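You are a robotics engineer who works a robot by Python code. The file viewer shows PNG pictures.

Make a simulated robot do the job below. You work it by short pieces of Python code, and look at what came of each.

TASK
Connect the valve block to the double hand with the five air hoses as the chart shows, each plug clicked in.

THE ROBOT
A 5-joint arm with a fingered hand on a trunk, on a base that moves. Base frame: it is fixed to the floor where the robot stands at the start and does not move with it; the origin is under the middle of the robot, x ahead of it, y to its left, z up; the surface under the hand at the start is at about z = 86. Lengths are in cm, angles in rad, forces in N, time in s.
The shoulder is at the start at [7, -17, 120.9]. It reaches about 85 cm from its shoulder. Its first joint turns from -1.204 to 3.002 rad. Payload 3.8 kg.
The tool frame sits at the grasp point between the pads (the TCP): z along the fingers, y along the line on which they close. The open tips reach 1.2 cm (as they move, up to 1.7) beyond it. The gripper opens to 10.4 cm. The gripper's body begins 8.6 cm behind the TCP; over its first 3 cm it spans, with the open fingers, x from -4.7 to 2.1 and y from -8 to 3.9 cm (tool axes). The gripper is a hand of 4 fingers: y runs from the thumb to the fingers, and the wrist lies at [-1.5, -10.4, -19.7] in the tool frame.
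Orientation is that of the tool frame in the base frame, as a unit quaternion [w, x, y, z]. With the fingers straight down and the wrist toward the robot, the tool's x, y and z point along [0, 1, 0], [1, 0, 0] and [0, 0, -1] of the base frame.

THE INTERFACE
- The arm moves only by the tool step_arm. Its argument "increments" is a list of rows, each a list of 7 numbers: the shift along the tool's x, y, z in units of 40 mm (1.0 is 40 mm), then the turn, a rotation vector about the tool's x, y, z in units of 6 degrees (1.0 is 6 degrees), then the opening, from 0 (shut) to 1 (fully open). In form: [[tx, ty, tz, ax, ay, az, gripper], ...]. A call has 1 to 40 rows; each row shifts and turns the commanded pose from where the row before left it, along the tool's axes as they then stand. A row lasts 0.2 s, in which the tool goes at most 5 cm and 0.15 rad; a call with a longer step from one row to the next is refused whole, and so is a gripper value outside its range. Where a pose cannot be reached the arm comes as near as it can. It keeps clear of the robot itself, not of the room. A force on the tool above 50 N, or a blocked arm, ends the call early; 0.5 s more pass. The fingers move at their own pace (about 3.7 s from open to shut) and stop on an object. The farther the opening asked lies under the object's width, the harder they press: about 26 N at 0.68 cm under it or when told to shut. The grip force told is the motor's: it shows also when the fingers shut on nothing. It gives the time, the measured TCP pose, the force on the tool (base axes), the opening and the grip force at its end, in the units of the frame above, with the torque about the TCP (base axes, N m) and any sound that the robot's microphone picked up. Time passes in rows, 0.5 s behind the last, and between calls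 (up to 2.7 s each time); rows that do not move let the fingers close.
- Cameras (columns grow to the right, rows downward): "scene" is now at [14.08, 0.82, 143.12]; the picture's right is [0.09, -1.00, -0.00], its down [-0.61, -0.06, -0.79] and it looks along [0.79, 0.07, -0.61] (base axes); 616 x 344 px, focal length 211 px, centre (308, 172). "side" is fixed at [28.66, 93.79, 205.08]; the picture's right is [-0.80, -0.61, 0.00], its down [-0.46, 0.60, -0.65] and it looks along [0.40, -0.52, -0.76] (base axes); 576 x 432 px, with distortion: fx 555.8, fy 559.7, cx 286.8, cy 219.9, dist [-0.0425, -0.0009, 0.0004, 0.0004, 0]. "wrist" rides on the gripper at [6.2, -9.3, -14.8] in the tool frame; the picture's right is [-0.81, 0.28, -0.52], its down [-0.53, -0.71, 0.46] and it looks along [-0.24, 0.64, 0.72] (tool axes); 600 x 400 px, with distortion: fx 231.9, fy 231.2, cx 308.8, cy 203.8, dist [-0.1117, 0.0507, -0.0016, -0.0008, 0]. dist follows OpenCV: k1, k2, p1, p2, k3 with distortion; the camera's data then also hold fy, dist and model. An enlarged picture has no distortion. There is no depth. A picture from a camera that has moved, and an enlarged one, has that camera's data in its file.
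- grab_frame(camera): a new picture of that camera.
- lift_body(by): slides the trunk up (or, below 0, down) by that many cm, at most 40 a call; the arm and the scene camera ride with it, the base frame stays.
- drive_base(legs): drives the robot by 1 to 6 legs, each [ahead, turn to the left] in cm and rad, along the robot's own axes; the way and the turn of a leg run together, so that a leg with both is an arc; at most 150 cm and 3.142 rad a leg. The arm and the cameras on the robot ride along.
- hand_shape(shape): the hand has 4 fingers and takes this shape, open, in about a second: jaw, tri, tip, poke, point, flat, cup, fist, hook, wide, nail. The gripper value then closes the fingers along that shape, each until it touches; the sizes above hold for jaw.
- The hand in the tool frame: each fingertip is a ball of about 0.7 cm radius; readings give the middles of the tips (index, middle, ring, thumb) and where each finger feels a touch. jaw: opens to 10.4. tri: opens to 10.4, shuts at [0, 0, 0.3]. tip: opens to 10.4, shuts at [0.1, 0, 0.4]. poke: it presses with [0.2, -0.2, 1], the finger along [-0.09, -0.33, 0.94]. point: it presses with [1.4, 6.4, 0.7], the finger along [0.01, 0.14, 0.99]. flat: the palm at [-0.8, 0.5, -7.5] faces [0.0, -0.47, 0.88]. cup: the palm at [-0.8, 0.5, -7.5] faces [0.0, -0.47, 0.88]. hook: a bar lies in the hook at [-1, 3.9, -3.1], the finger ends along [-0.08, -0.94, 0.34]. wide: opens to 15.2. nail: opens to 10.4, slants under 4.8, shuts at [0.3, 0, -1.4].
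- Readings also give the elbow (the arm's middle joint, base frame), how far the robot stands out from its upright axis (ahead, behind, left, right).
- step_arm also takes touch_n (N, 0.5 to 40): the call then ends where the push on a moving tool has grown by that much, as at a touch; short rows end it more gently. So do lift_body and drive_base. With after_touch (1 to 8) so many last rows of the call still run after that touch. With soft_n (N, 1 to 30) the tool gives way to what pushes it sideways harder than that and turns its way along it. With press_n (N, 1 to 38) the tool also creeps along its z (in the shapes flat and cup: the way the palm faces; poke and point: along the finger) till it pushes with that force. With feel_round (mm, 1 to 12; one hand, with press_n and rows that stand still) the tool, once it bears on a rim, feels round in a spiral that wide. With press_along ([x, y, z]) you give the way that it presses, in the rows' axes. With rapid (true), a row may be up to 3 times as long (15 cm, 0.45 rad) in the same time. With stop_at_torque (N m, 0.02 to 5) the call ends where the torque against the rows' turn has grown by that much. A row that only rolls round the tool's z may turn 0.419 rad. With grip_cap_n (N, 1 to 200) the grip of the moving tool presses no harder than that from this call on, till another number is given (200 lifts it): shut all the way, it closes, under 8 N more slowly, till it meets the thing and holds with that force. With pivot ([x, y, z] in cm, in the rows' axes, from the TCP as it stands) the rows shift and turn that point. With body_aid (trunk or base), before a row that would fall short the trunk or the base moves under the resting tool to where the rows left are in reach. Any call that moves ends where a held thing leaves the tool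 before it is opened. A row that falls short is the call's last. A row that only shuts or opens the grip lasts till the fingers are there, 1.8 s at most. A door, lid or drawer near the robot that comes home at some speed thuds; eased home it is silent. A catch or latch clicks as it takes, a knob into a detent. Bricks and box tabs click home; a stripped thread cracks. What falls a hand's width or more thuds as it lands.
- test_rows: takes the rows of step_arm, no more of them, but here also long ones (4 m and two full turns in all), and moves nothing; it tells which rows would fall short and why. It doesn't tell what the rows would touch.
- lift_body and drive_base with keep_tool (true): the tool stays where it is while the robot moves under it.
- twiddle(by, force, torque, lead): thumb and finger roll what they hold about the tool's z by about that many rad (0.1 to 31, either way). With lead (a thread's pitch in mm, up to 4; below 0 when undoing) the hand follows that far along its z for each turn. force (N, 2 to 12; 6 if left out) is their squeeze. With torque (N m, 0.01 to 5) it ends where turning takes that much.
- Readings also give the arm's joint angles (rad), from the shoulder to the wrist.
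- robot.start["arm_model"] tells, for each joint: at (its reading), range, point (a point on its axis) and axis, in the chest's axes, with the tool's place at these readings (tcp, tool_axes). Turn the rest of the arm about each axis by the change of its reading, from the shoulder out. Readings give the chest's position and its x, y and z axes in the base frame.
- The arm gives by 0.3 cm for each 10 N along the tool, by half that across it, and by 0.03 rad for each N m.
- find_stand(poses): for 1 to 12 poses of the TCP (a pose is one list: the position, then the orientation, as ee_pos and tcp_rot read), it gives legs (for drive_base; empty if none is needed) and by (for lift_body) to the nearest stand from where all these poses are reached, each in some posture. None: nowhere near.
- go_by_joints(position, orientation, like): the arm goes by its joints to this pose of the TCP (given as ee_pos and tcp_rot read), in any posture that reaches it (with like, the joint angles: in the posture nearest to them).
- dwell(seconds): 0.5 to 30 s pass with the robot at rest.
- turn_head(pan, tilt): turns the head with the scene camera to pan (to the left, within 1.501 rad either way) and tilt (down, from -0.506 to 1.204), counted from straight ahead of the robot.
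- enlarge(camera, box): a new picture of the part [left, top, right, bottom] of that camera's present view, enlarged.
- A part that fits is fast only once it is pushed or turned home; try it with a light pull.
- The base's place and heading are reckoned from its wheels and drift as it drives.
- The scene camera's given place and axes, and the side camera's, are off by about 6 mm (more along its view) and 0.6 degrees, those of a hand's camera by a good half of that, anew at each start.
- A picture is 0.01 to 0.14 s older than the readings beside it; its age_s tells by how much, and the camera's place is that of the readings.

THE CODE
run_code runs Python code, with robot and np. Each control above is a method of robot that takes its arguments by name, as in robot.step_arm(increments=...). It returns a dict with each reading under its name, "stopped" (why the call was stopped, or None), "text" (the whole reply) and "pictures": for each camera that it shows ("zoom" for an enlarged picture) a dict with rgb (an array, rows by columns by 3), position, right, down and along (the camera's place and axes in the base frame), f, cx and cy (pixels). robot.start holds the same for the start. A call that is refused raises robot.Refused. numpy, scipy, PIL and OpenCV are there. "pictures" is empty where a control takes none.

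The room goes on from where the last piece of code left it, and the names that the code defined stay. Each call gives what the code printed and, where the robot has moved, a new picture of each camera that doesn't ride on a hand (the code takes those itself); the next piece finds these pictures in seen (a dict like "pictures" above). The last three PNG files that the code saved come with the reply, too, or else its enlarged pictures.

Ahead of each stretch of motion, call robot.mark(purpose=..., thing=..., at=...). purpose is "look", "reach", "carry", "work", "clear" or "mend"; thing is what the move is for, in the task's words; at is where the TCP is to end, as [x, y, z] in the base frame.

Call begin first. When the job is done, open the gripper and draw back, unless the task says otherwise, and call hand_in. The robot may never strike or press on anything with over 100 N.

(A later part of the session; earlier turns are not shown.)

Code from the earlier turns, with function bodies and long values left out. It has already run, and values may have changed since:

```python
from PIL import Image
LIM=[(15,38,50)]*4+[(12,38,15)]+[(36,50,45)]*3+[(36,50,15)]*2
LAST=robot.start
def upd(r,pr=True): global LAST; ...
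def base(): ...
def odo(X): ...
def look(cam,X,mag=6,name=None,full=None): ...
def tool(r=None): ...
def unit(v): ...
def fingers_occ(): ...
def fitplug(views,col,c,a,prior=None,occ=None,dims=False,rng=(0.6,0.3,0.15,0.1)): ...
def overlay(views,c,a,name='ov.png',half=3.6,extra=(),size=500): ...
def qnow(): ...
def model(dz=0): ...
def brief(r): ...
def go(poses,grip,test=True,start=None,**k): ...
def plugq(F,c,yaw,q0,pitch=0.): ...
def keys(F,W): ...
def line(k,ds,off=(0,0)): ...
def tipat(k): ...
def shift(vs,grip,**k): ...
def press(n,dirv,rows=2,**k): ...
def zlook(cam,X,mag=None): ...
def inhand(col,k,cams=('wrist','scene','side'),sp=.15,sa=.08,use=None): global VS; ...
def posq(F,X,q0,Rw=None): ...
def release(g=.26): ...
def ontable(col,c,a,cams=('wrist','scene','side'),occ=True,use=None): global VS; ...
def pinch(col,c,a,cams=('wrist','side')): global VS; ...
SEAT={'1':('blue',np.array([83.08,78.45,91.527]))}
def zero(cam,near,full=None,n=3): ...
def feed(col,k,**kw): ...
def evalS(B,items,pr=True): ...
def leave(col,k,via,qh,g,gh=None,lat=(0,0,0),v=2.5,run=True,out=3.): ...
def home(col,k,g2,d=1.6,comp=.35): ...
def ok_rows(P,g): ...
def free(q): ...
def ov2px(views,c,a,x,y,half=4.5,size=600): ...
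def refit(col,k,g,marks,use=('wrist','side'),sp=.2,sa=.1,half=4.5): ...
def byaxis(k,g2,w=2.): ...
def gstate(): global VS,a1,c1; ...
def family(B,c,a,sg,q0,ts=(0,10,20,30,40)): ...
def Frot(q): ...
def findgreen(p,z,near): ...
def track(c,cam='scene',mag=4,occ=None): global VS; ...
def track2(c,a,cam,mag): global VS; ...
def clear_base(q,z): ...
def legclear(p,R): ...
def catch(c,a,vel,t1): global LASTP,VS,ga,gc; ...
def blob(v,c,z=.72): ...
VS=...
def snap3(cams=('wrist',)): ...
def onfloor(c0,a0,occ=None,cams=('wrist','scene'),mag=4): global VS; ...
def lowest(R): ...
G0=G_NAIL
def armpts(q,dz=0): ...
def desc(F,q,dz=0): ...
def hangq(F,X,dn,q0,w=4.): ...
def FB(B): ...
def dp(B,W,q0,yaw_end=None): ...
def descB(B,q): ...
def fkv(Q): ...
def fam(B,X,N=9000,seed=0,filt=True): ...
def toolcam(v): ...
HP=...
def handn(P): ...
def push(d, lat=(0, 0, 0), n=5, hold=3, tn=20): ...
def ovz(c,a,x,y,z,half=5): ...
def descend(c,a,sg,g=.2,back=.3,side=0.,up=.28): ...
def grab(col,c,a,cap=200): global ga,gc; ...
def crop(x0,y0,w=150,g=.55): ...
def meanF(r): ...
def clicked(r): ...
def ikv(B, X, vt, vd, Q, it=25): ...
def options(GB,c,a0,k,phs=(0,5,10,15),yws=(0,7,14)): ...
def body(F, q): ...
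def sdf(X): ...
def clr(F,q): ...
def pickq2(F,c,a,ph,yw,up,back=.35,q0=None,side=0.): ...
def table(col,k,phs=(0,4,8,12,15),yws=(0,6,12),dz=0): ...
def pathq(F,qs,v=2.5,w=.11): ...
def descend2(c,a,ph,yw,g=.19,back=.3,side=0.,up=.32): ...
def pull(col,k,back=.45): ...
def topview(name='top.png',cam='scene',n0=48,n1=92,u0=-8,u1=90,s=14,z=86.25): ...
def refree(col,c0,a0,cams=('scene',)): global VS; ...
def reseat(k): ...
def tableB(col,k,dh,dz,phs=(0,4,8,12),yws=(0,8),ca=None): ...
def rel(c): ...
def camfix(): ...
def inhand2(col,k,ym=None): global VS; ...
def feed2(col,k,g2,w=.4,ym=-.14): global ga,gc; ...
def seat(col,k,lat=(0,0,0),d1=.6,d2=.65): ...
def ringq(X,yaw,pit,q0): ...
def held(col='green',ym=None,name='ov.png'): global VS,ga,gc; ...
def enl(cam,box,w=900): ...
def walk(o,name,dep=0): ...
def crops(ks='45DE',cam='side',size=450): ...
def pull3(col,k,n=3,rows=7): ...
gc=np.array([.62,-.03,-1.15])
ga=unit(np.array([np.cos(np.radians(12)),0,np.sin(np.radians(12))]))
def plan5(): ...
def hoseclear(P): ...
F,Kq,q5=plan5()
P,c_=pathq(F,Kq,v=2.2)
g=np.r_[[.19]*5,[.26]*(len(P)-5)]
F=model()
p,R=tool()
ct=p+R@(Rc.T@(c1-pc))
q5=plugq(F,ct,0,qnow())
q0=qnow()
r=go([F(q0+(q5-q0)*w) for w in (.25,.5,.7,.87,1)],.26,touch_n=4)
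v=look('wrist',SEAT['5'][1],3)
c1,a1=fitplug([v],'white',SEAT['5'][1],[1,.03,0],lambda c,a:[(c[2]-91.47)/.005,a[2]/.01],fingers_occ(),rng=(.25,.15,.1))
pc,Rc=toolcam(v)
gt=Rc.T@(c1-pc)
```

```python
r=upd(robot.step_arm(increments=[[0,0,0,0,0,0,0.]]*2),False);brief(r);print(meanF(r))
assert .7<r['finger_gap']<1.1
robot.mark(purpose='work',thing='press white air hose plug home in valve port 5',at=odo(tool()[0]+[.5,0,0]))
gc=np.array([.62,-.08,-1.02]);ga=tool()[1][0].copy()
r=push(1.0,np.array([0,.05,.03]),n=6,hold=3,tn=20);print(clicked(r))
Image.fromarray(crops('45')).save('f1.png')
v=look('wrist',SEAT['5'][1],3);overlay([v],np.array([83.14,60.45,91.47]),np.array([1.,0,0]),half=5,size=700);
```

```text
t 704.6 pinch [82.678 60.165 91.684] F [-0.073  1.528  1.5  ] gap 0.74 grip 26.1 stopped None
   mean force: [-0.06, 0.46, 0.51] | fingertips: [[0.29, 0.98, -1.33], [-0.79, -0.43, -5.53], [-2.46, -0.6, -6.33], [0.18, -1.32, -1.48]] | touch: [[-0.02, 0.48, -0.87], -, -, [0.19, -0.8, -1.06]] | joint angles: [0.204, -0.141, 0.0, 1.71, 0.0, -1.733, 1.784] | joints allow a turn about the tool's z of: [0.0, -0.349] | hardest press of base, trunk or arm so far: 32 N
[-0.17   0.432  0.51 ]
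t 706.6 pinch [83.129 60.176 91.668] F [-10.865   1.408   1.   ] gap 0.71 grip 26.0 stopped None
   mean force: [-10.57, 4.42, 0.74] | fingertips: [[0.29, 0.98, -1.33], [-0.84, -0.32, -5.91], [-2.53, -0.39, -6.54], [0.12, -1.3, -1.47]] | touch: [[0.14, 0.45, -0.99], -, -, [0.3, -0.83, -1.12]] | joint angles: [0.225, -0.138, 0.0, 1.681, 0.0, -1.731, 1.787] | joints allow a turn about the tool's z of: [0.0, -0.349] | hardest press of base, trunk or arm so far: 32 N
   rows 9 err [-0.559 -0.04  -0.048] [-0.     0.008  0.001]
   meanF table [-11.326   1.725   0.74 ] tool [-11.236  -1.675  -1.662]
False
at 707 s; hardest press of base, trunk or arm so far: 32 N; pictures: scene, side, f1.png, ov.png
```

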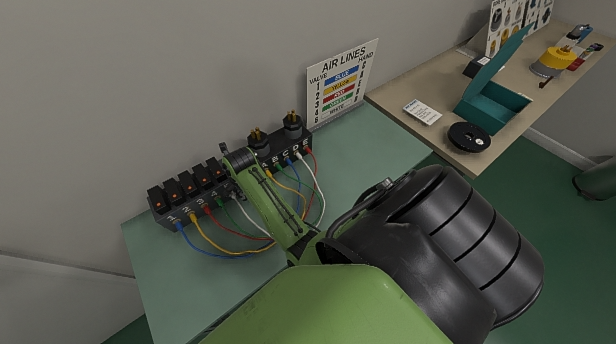

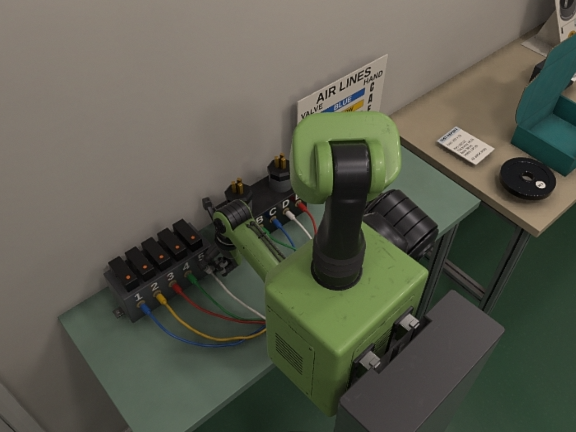

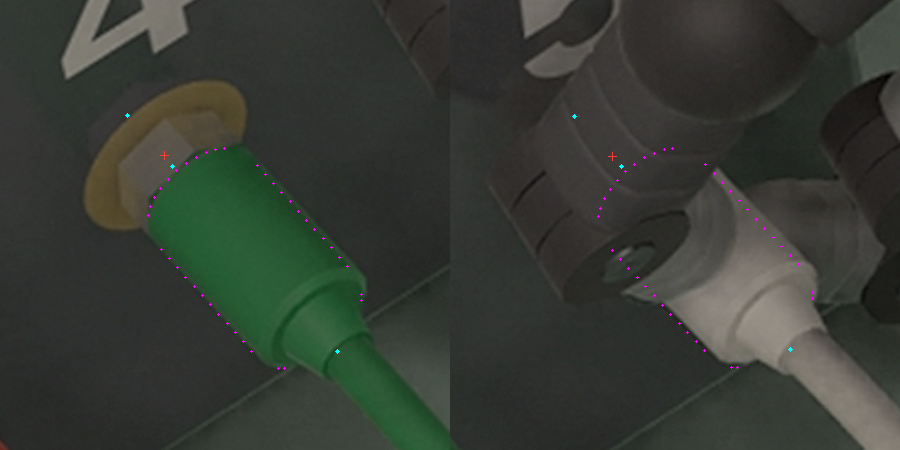

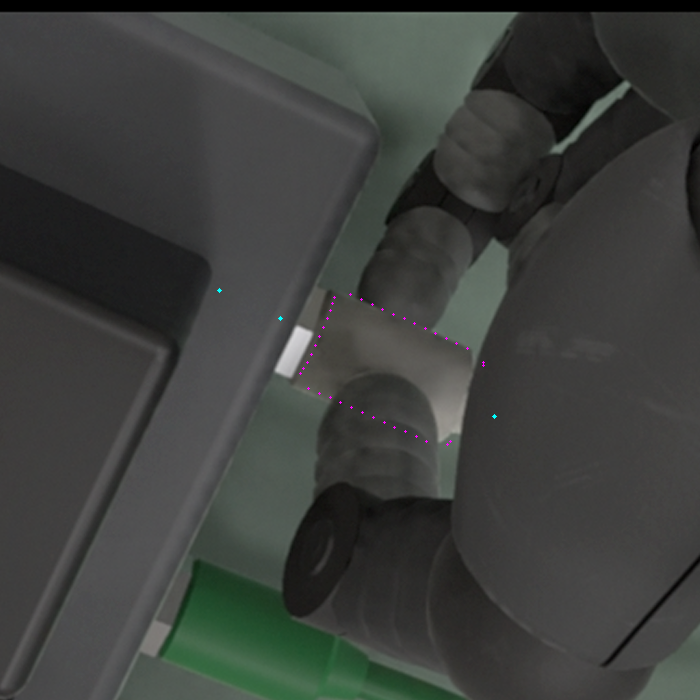

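```python
r=push(.35,np.array([0,.06,.03]),n=2,hold=2,tn=12);print(clicked(r));f=meanF(r);a=crops('5')
robot.mark(purpose='work',thing='light pull on white plug in valve port 5',at=LAST['ee_pos'])
r=push(-(abs(f[0])+4)/20.5,np.array([0,0,0]),n=5,hold=3,tn=30)
Image.fromarray(np.hstack([a,crops('54')])).save('f1.png')
```

```text
t 707.6 pinch [83.293 60.227 91.668] F [-14.722   1.165   1.7  ] gap 0.71 grip 25.9 stopped None
   mean force: [-13.95, 4.59, 1.79] | fingertips: [[0.29, 0.98, -1.33], [-0.84, -0.32, -5.91], [-2.53, -0.39, -6.54], [-0.05, -1.32, -1.48]] | touch: [[0.03, 0.6, -0.91], -, -, [0.14, -0.76, -1.17]] | joint angles: [0.23, -0.138, 0.0, 1.67, 0.0, -1.73, 1.789] | joints allow a turn about the tool's z of: [0.0, -0.349] | hardest press of base, trunk or arm so far: 32 N
   rows 4 err [-0.187 -0.009 -0.03 ] [ 0.     0.003 -0.001]
   meanF table [-14.647   1.071   1.79 ] tool [-14.241  -1.924  -3.518]
False
t 709.4 pinch [83.029 60.27  91.582] F [-1.528  1.164  0.4  ] gap 0.7 grip 26.6 stopped None
   mean force: [-0.32, 1.37, 0.22] | fingertips: [[0.29, 0.98, -1.33], [-0.83, -0.27, -5.88], [-2.53, -0.39, -6.54], [0.23, -1.3, -1.5]] | touch: [[0.12, 0.63, -1.12], -, -, [0.19, -0.77, -1.15]] | joint angles: [0.216, -0.141, 0.0, 1.696, 0.0, -1.733, 1.784] | joints allow a turn about the tool's z of: [0.0, -0.349] | hardest press of base, trunk or arm so far: 32 N
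   rows 8 err [ 0.65   0.045 -0.083] [ 0.001 -0.008  0.003]
   meanF table [-0.643  1.252  0.22 ] tool [-0.787 -1.023  0.602]
at 709 s; hardest press of base, trunk or arm so far: 32 N; pictures: scene, side, f1.png
```

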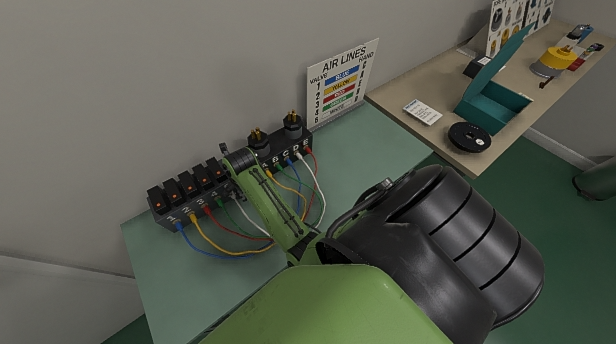

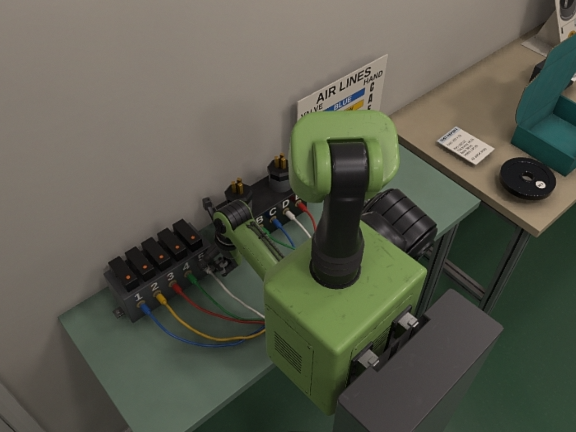

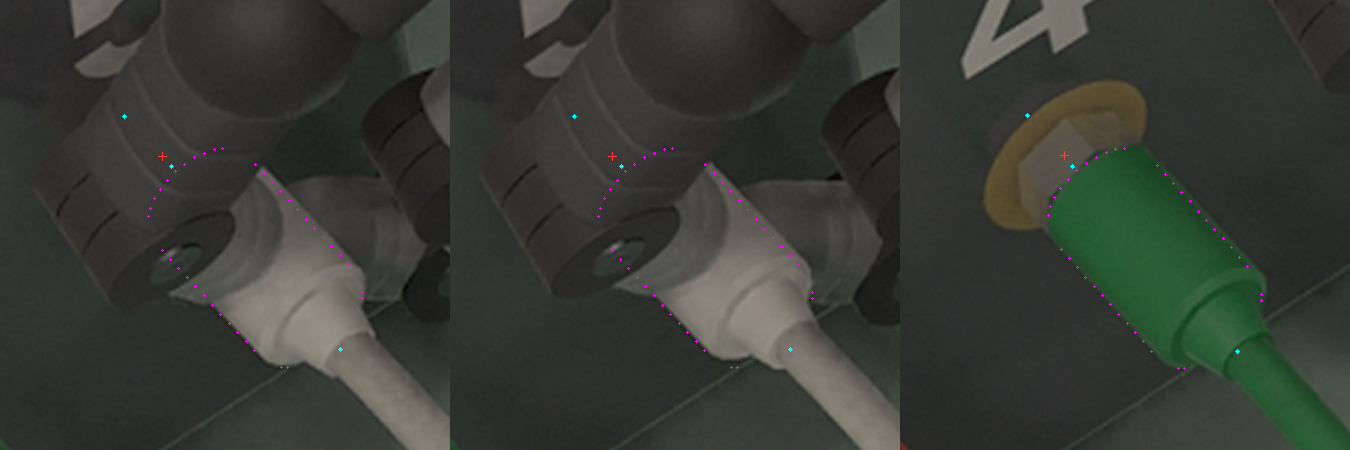

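```python
r=push(-.3,np.array([0,.03,0]),n=2,hold=3,tn=8)
Image.fromarray(crops('54')).save('f1.png')
F=model();p,R=tool();X=p+R@G0
q1=posq(F,X-2.6*R[:,2]+[-.4,0,0],qnow());q2=posq(F,np.array([78,53,98.]),q1);q3=posq(F,np.array([73,44,105.]),q2);q4=posq(F,np.array([70,30,107.]),q3)
for q in (q1,q2,q3,q4): print(q,F(q)[0],F(q)[1][:,2],clr(F,q))
P,c_=pathq(F,[q1,q2,q3,q4]);print(ok_rows(P,.26),hoseclear(P))
```

```text
t 710.6 pinch [82.978 60.255 91.819] F [4.026 0.8   0.4  ] gap 0.68 grip 26.1 stopped None
   mean force: [4.25, -0.31, -0.06] | fingertips: [[0.29, 0.98, -1.33], [-0.83, -0.27, -5.88], [-2.53, -0.39, -6.54], [0.33, -1.32, -1.47]] | touch: [[0.2, 0.51, -1.1], -, -, [0.26, -0.76, -1.23]] | joint angles: [0.209, -0.143, 0.0, 1.705, 0.0, -1.733, 1.782] | joints allow a turn about the tool's z of: [0.0, -0.349] | hardest press of base, trunk or arm so far: 32 N
   rows 5 err [ 0.251 -0.044  0.239] [ 0.001 -0.002 -0.001]
   meanF table [ 4.198  0.73  -0.06 ] tool [ 3.981 -0.453  1.454]
[ 0.193 -0.115  1.8   -1.811  1.781] [82.145 59.411 92.499] [ 0.219  0.69  -0.69 ] (2.1, 10)
[ 0.125 -0.016  2.078 -2.007  1.784] [78.166 53.908 96.843] [ 0.249  0.616 -0.748] (6.1, 11)
[-0.058  0.253  2.49  -2.007  1.903] [ 73.531  44.656 103.697] [ 0.48   0.424 -0.768] (13.5, 11)
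[-0.293  0.793  2.513 -1.912  2.311] [ 70.737  30.101 105.605] [ 0.575  0.038 -0.817] (16.7, 10)
rows 26 min clearance (1.4, 10) lowest 90.0
every row is in reach
True 96.23516727269852
at 711 s; hardest press of base, trunk or arm so far: 32 N; pictures: scene, side, f1.png
```

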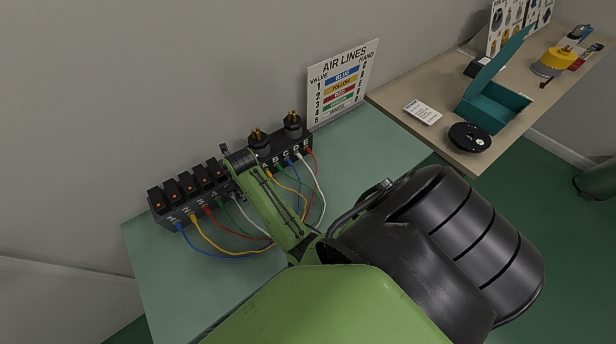

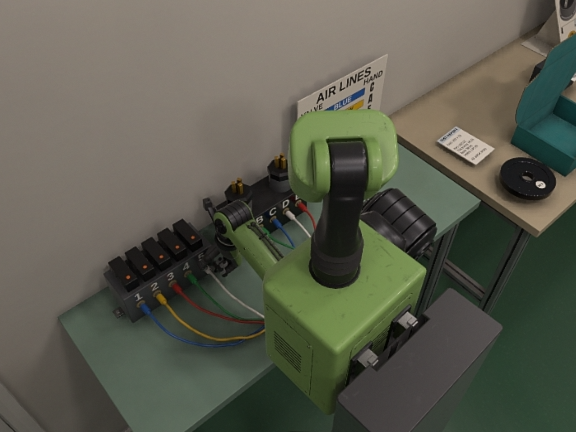

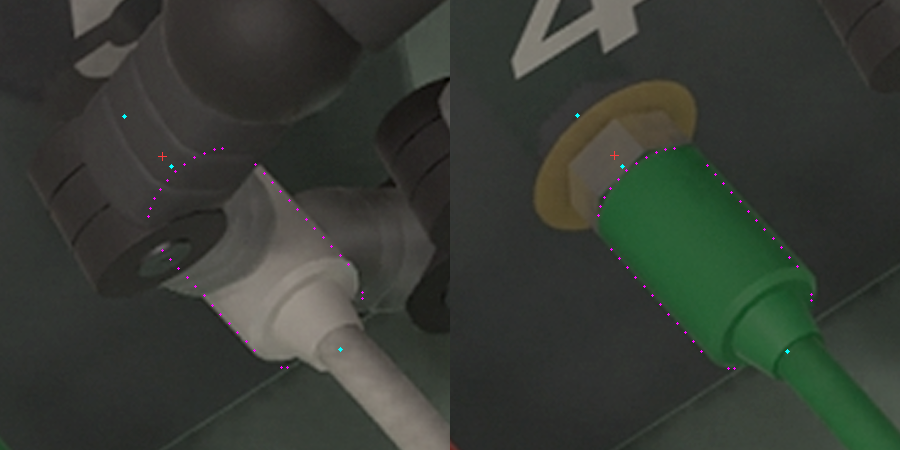

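```python
robot.mark(purpose='clear',thing='white air hose plug in valve port 5',at=odo(np.array([72,30,104.6])))
release(.24)
F=model();p,R=tool();X=p+R@G0
q1=posq(F,X-2.6*R[:,2]+[-.4,0,0],qnow());q2=posq(F,np.array([79,53.5,98.]),q1);q3=posq(F,np.array([75,43,103.]),q2);q4=posq(F,np.array([72,30,106.]),q3)
P,c_=pathq(F,[q1,q2,q3,q4],v=2.6);assert c_>.8 and ok_rows(P,.24) and hoseclear(P)>94
g=np.r_[[.24]*6,np.minimum(1,np.linspace(.26,1.1,len(P)-6))]
r=go(P,g)
for k in '12345ABCDE':
    SEAT[k]=(SEAT[k][0],np.array([83.15,SEAT[k][1][1],91.47]));print(k,end=' ');reseat(k)
Image.fromarray(np.vstack([crops('12345',size=380),crops('ABCDE',size=380)])).save('f1.png')
```

```text
t 712.7 pinch [82.98  60.287 91.789] F [-0.17   0.267 -0.4  ] gap 2.53 grip 0.0 stopped None
   mean force: [-0.02, -0.18, 0.47] | fingertips: [[0.23, 2.02, -1.34], [-0.77, -0.41, -4.91], [-2.56, -0.68, -5.73], [0.19, -2.04, -1.51]] | joint angles: [0.211, -0.143, 0.0, 1.7, 0.0, -1.731, 1.782] | joints allow a turn about the tool's z of: [0.0, -0.524] | hardest press of base, trunk or arm so far: 32 N
rows 17 min clearance (1.4, 11) lowest 89.9
every row is in reach
t 716.7 pinch [ 72.113  30.141 105.492] F [0.  0.  0.1] gap 10.24 grip 0.0 stopped None
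   fingertips: [[-0.03, 5.68, 0.22], [-0.74, -0.43, -4.76], [-2.42, -0.65, -5.56], [-0.1, -5.85, 0.18]] | joint angles: [-0.155, 0.691, 0.0, 2.407, 0.0, -1.974, 2.129] | joints allow a turn about the tool's z of: [0.0, -0.175] | hardest press of base, trunk or arm so far: 32 N
   rows 17 err [ 0.08   0.051 -0.475] [-0.002  0.007  0.002]
1 blue c [83.173 78.375 91.396] a [0.998 0.056 0.009] r,L 0.726 2.330 [('scene', 39, 0.014), ('side', 39, 0.018)]
seated 1 tip-port [ 0.998  0.034 -0.098]
2 yellow c [83.071 73.938 91.459] a [1.    0.025 0.002] r,L 0.783 2.330 [('scene', 39, 0.009), ('side', 39, 0.009)]
seated 2 tip-port [ 0.9    0.007 -0.055]
3 red c [83.139 69.404 91.433] a [0.999 0.033 0.005] r,L 0.726 2.330 [('scene', 39, 0.021), ('side', 39, 0.019)]
seated 3 tip-port [ 0.968 -0.009 -0.072]
4 green c [83.168 64.95  91.475] a [1.    0.014 0.002] r,L 0.726 2.330 [('scene', 39, 0.013), ('side', 39, 0.023)]
seated 4 tip-port [ 0.998 -0.021 -0.039]
5 white c [83.182 60.603 91.491] a [ 0.999 -0.046  0.003] r,L 0.727 2.330 [('scene', 39, 0.026), ('side', 39, 0.024)]
seated 5 tip-port [ 1.009 -0.041 -0.019]
A yellow c [83.128 46.442 91.488] a [ 1.     0.006 -0.004] r,L 0.817 2.330 [('scene', 39, 0.018), ('side', 39, 0.012)]
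seated A tip-port [ 0.958 -0.045 -0.044]
B green c [83.14  41.88  91.488] a [0.999 0.03  0.013] r,L 0.727 2.330 [('scene', 39, 0.032), ('side', 39, 0.022)]
seated B tip-port [ 0.968 -0.041  0.007]
C blue c [83.142 37.639 91.48 ] a [ 0.997 -0.077 -0.015] r,L 0.790 2.330 [('scene', 39, 0.021), ('side', 39, 0.017)]
seated C tip-port [ 0.963 -0.087 -0.082]
D white c [83.137 33.034 91.477] a [ 1.    -0.026 -0.005] r,L 0.760 2.330 [('scene', 39, 0.013), ('side', 39, 0.018)]
seated D tip-port [ 0.966 -0.053 -0.057]
E red c [83.157 28.585 91.505] a [ 1.    -0.029  0.002] r,L 0.726 2.330 [('scene', 14, 0.014), ('side', 34, 0.026)]
seated E tip-port [ 0.986 -0.014 -0.009]
at 717 s; hardest press of base, trunk or arm so far: 32 N; pictures: scene, side, f1.png
```

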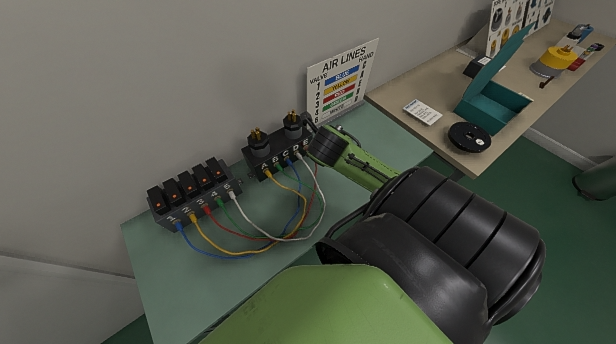

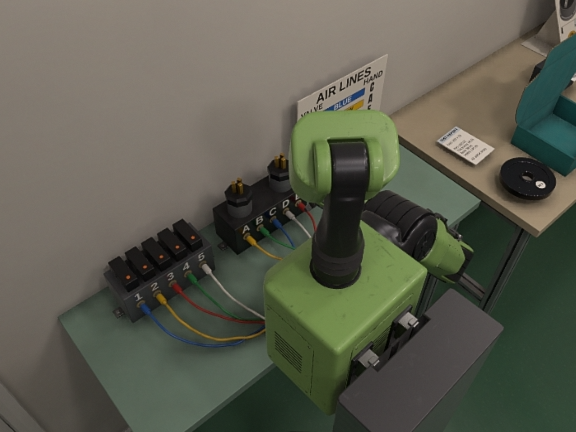

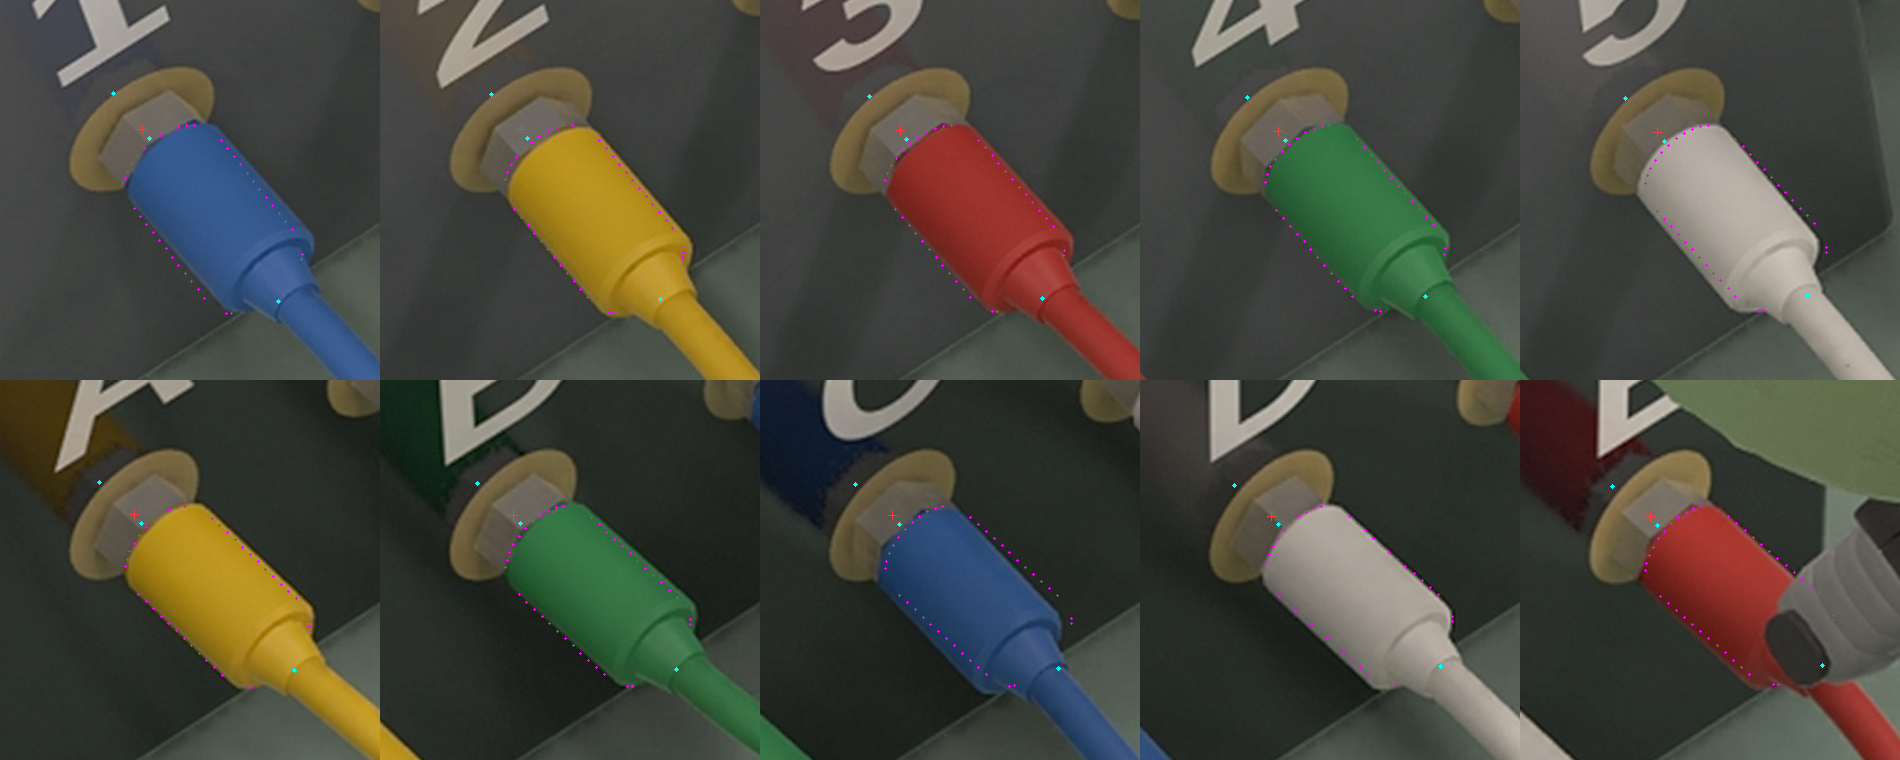

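Request:
hand_in()

```text
Handed in.
```

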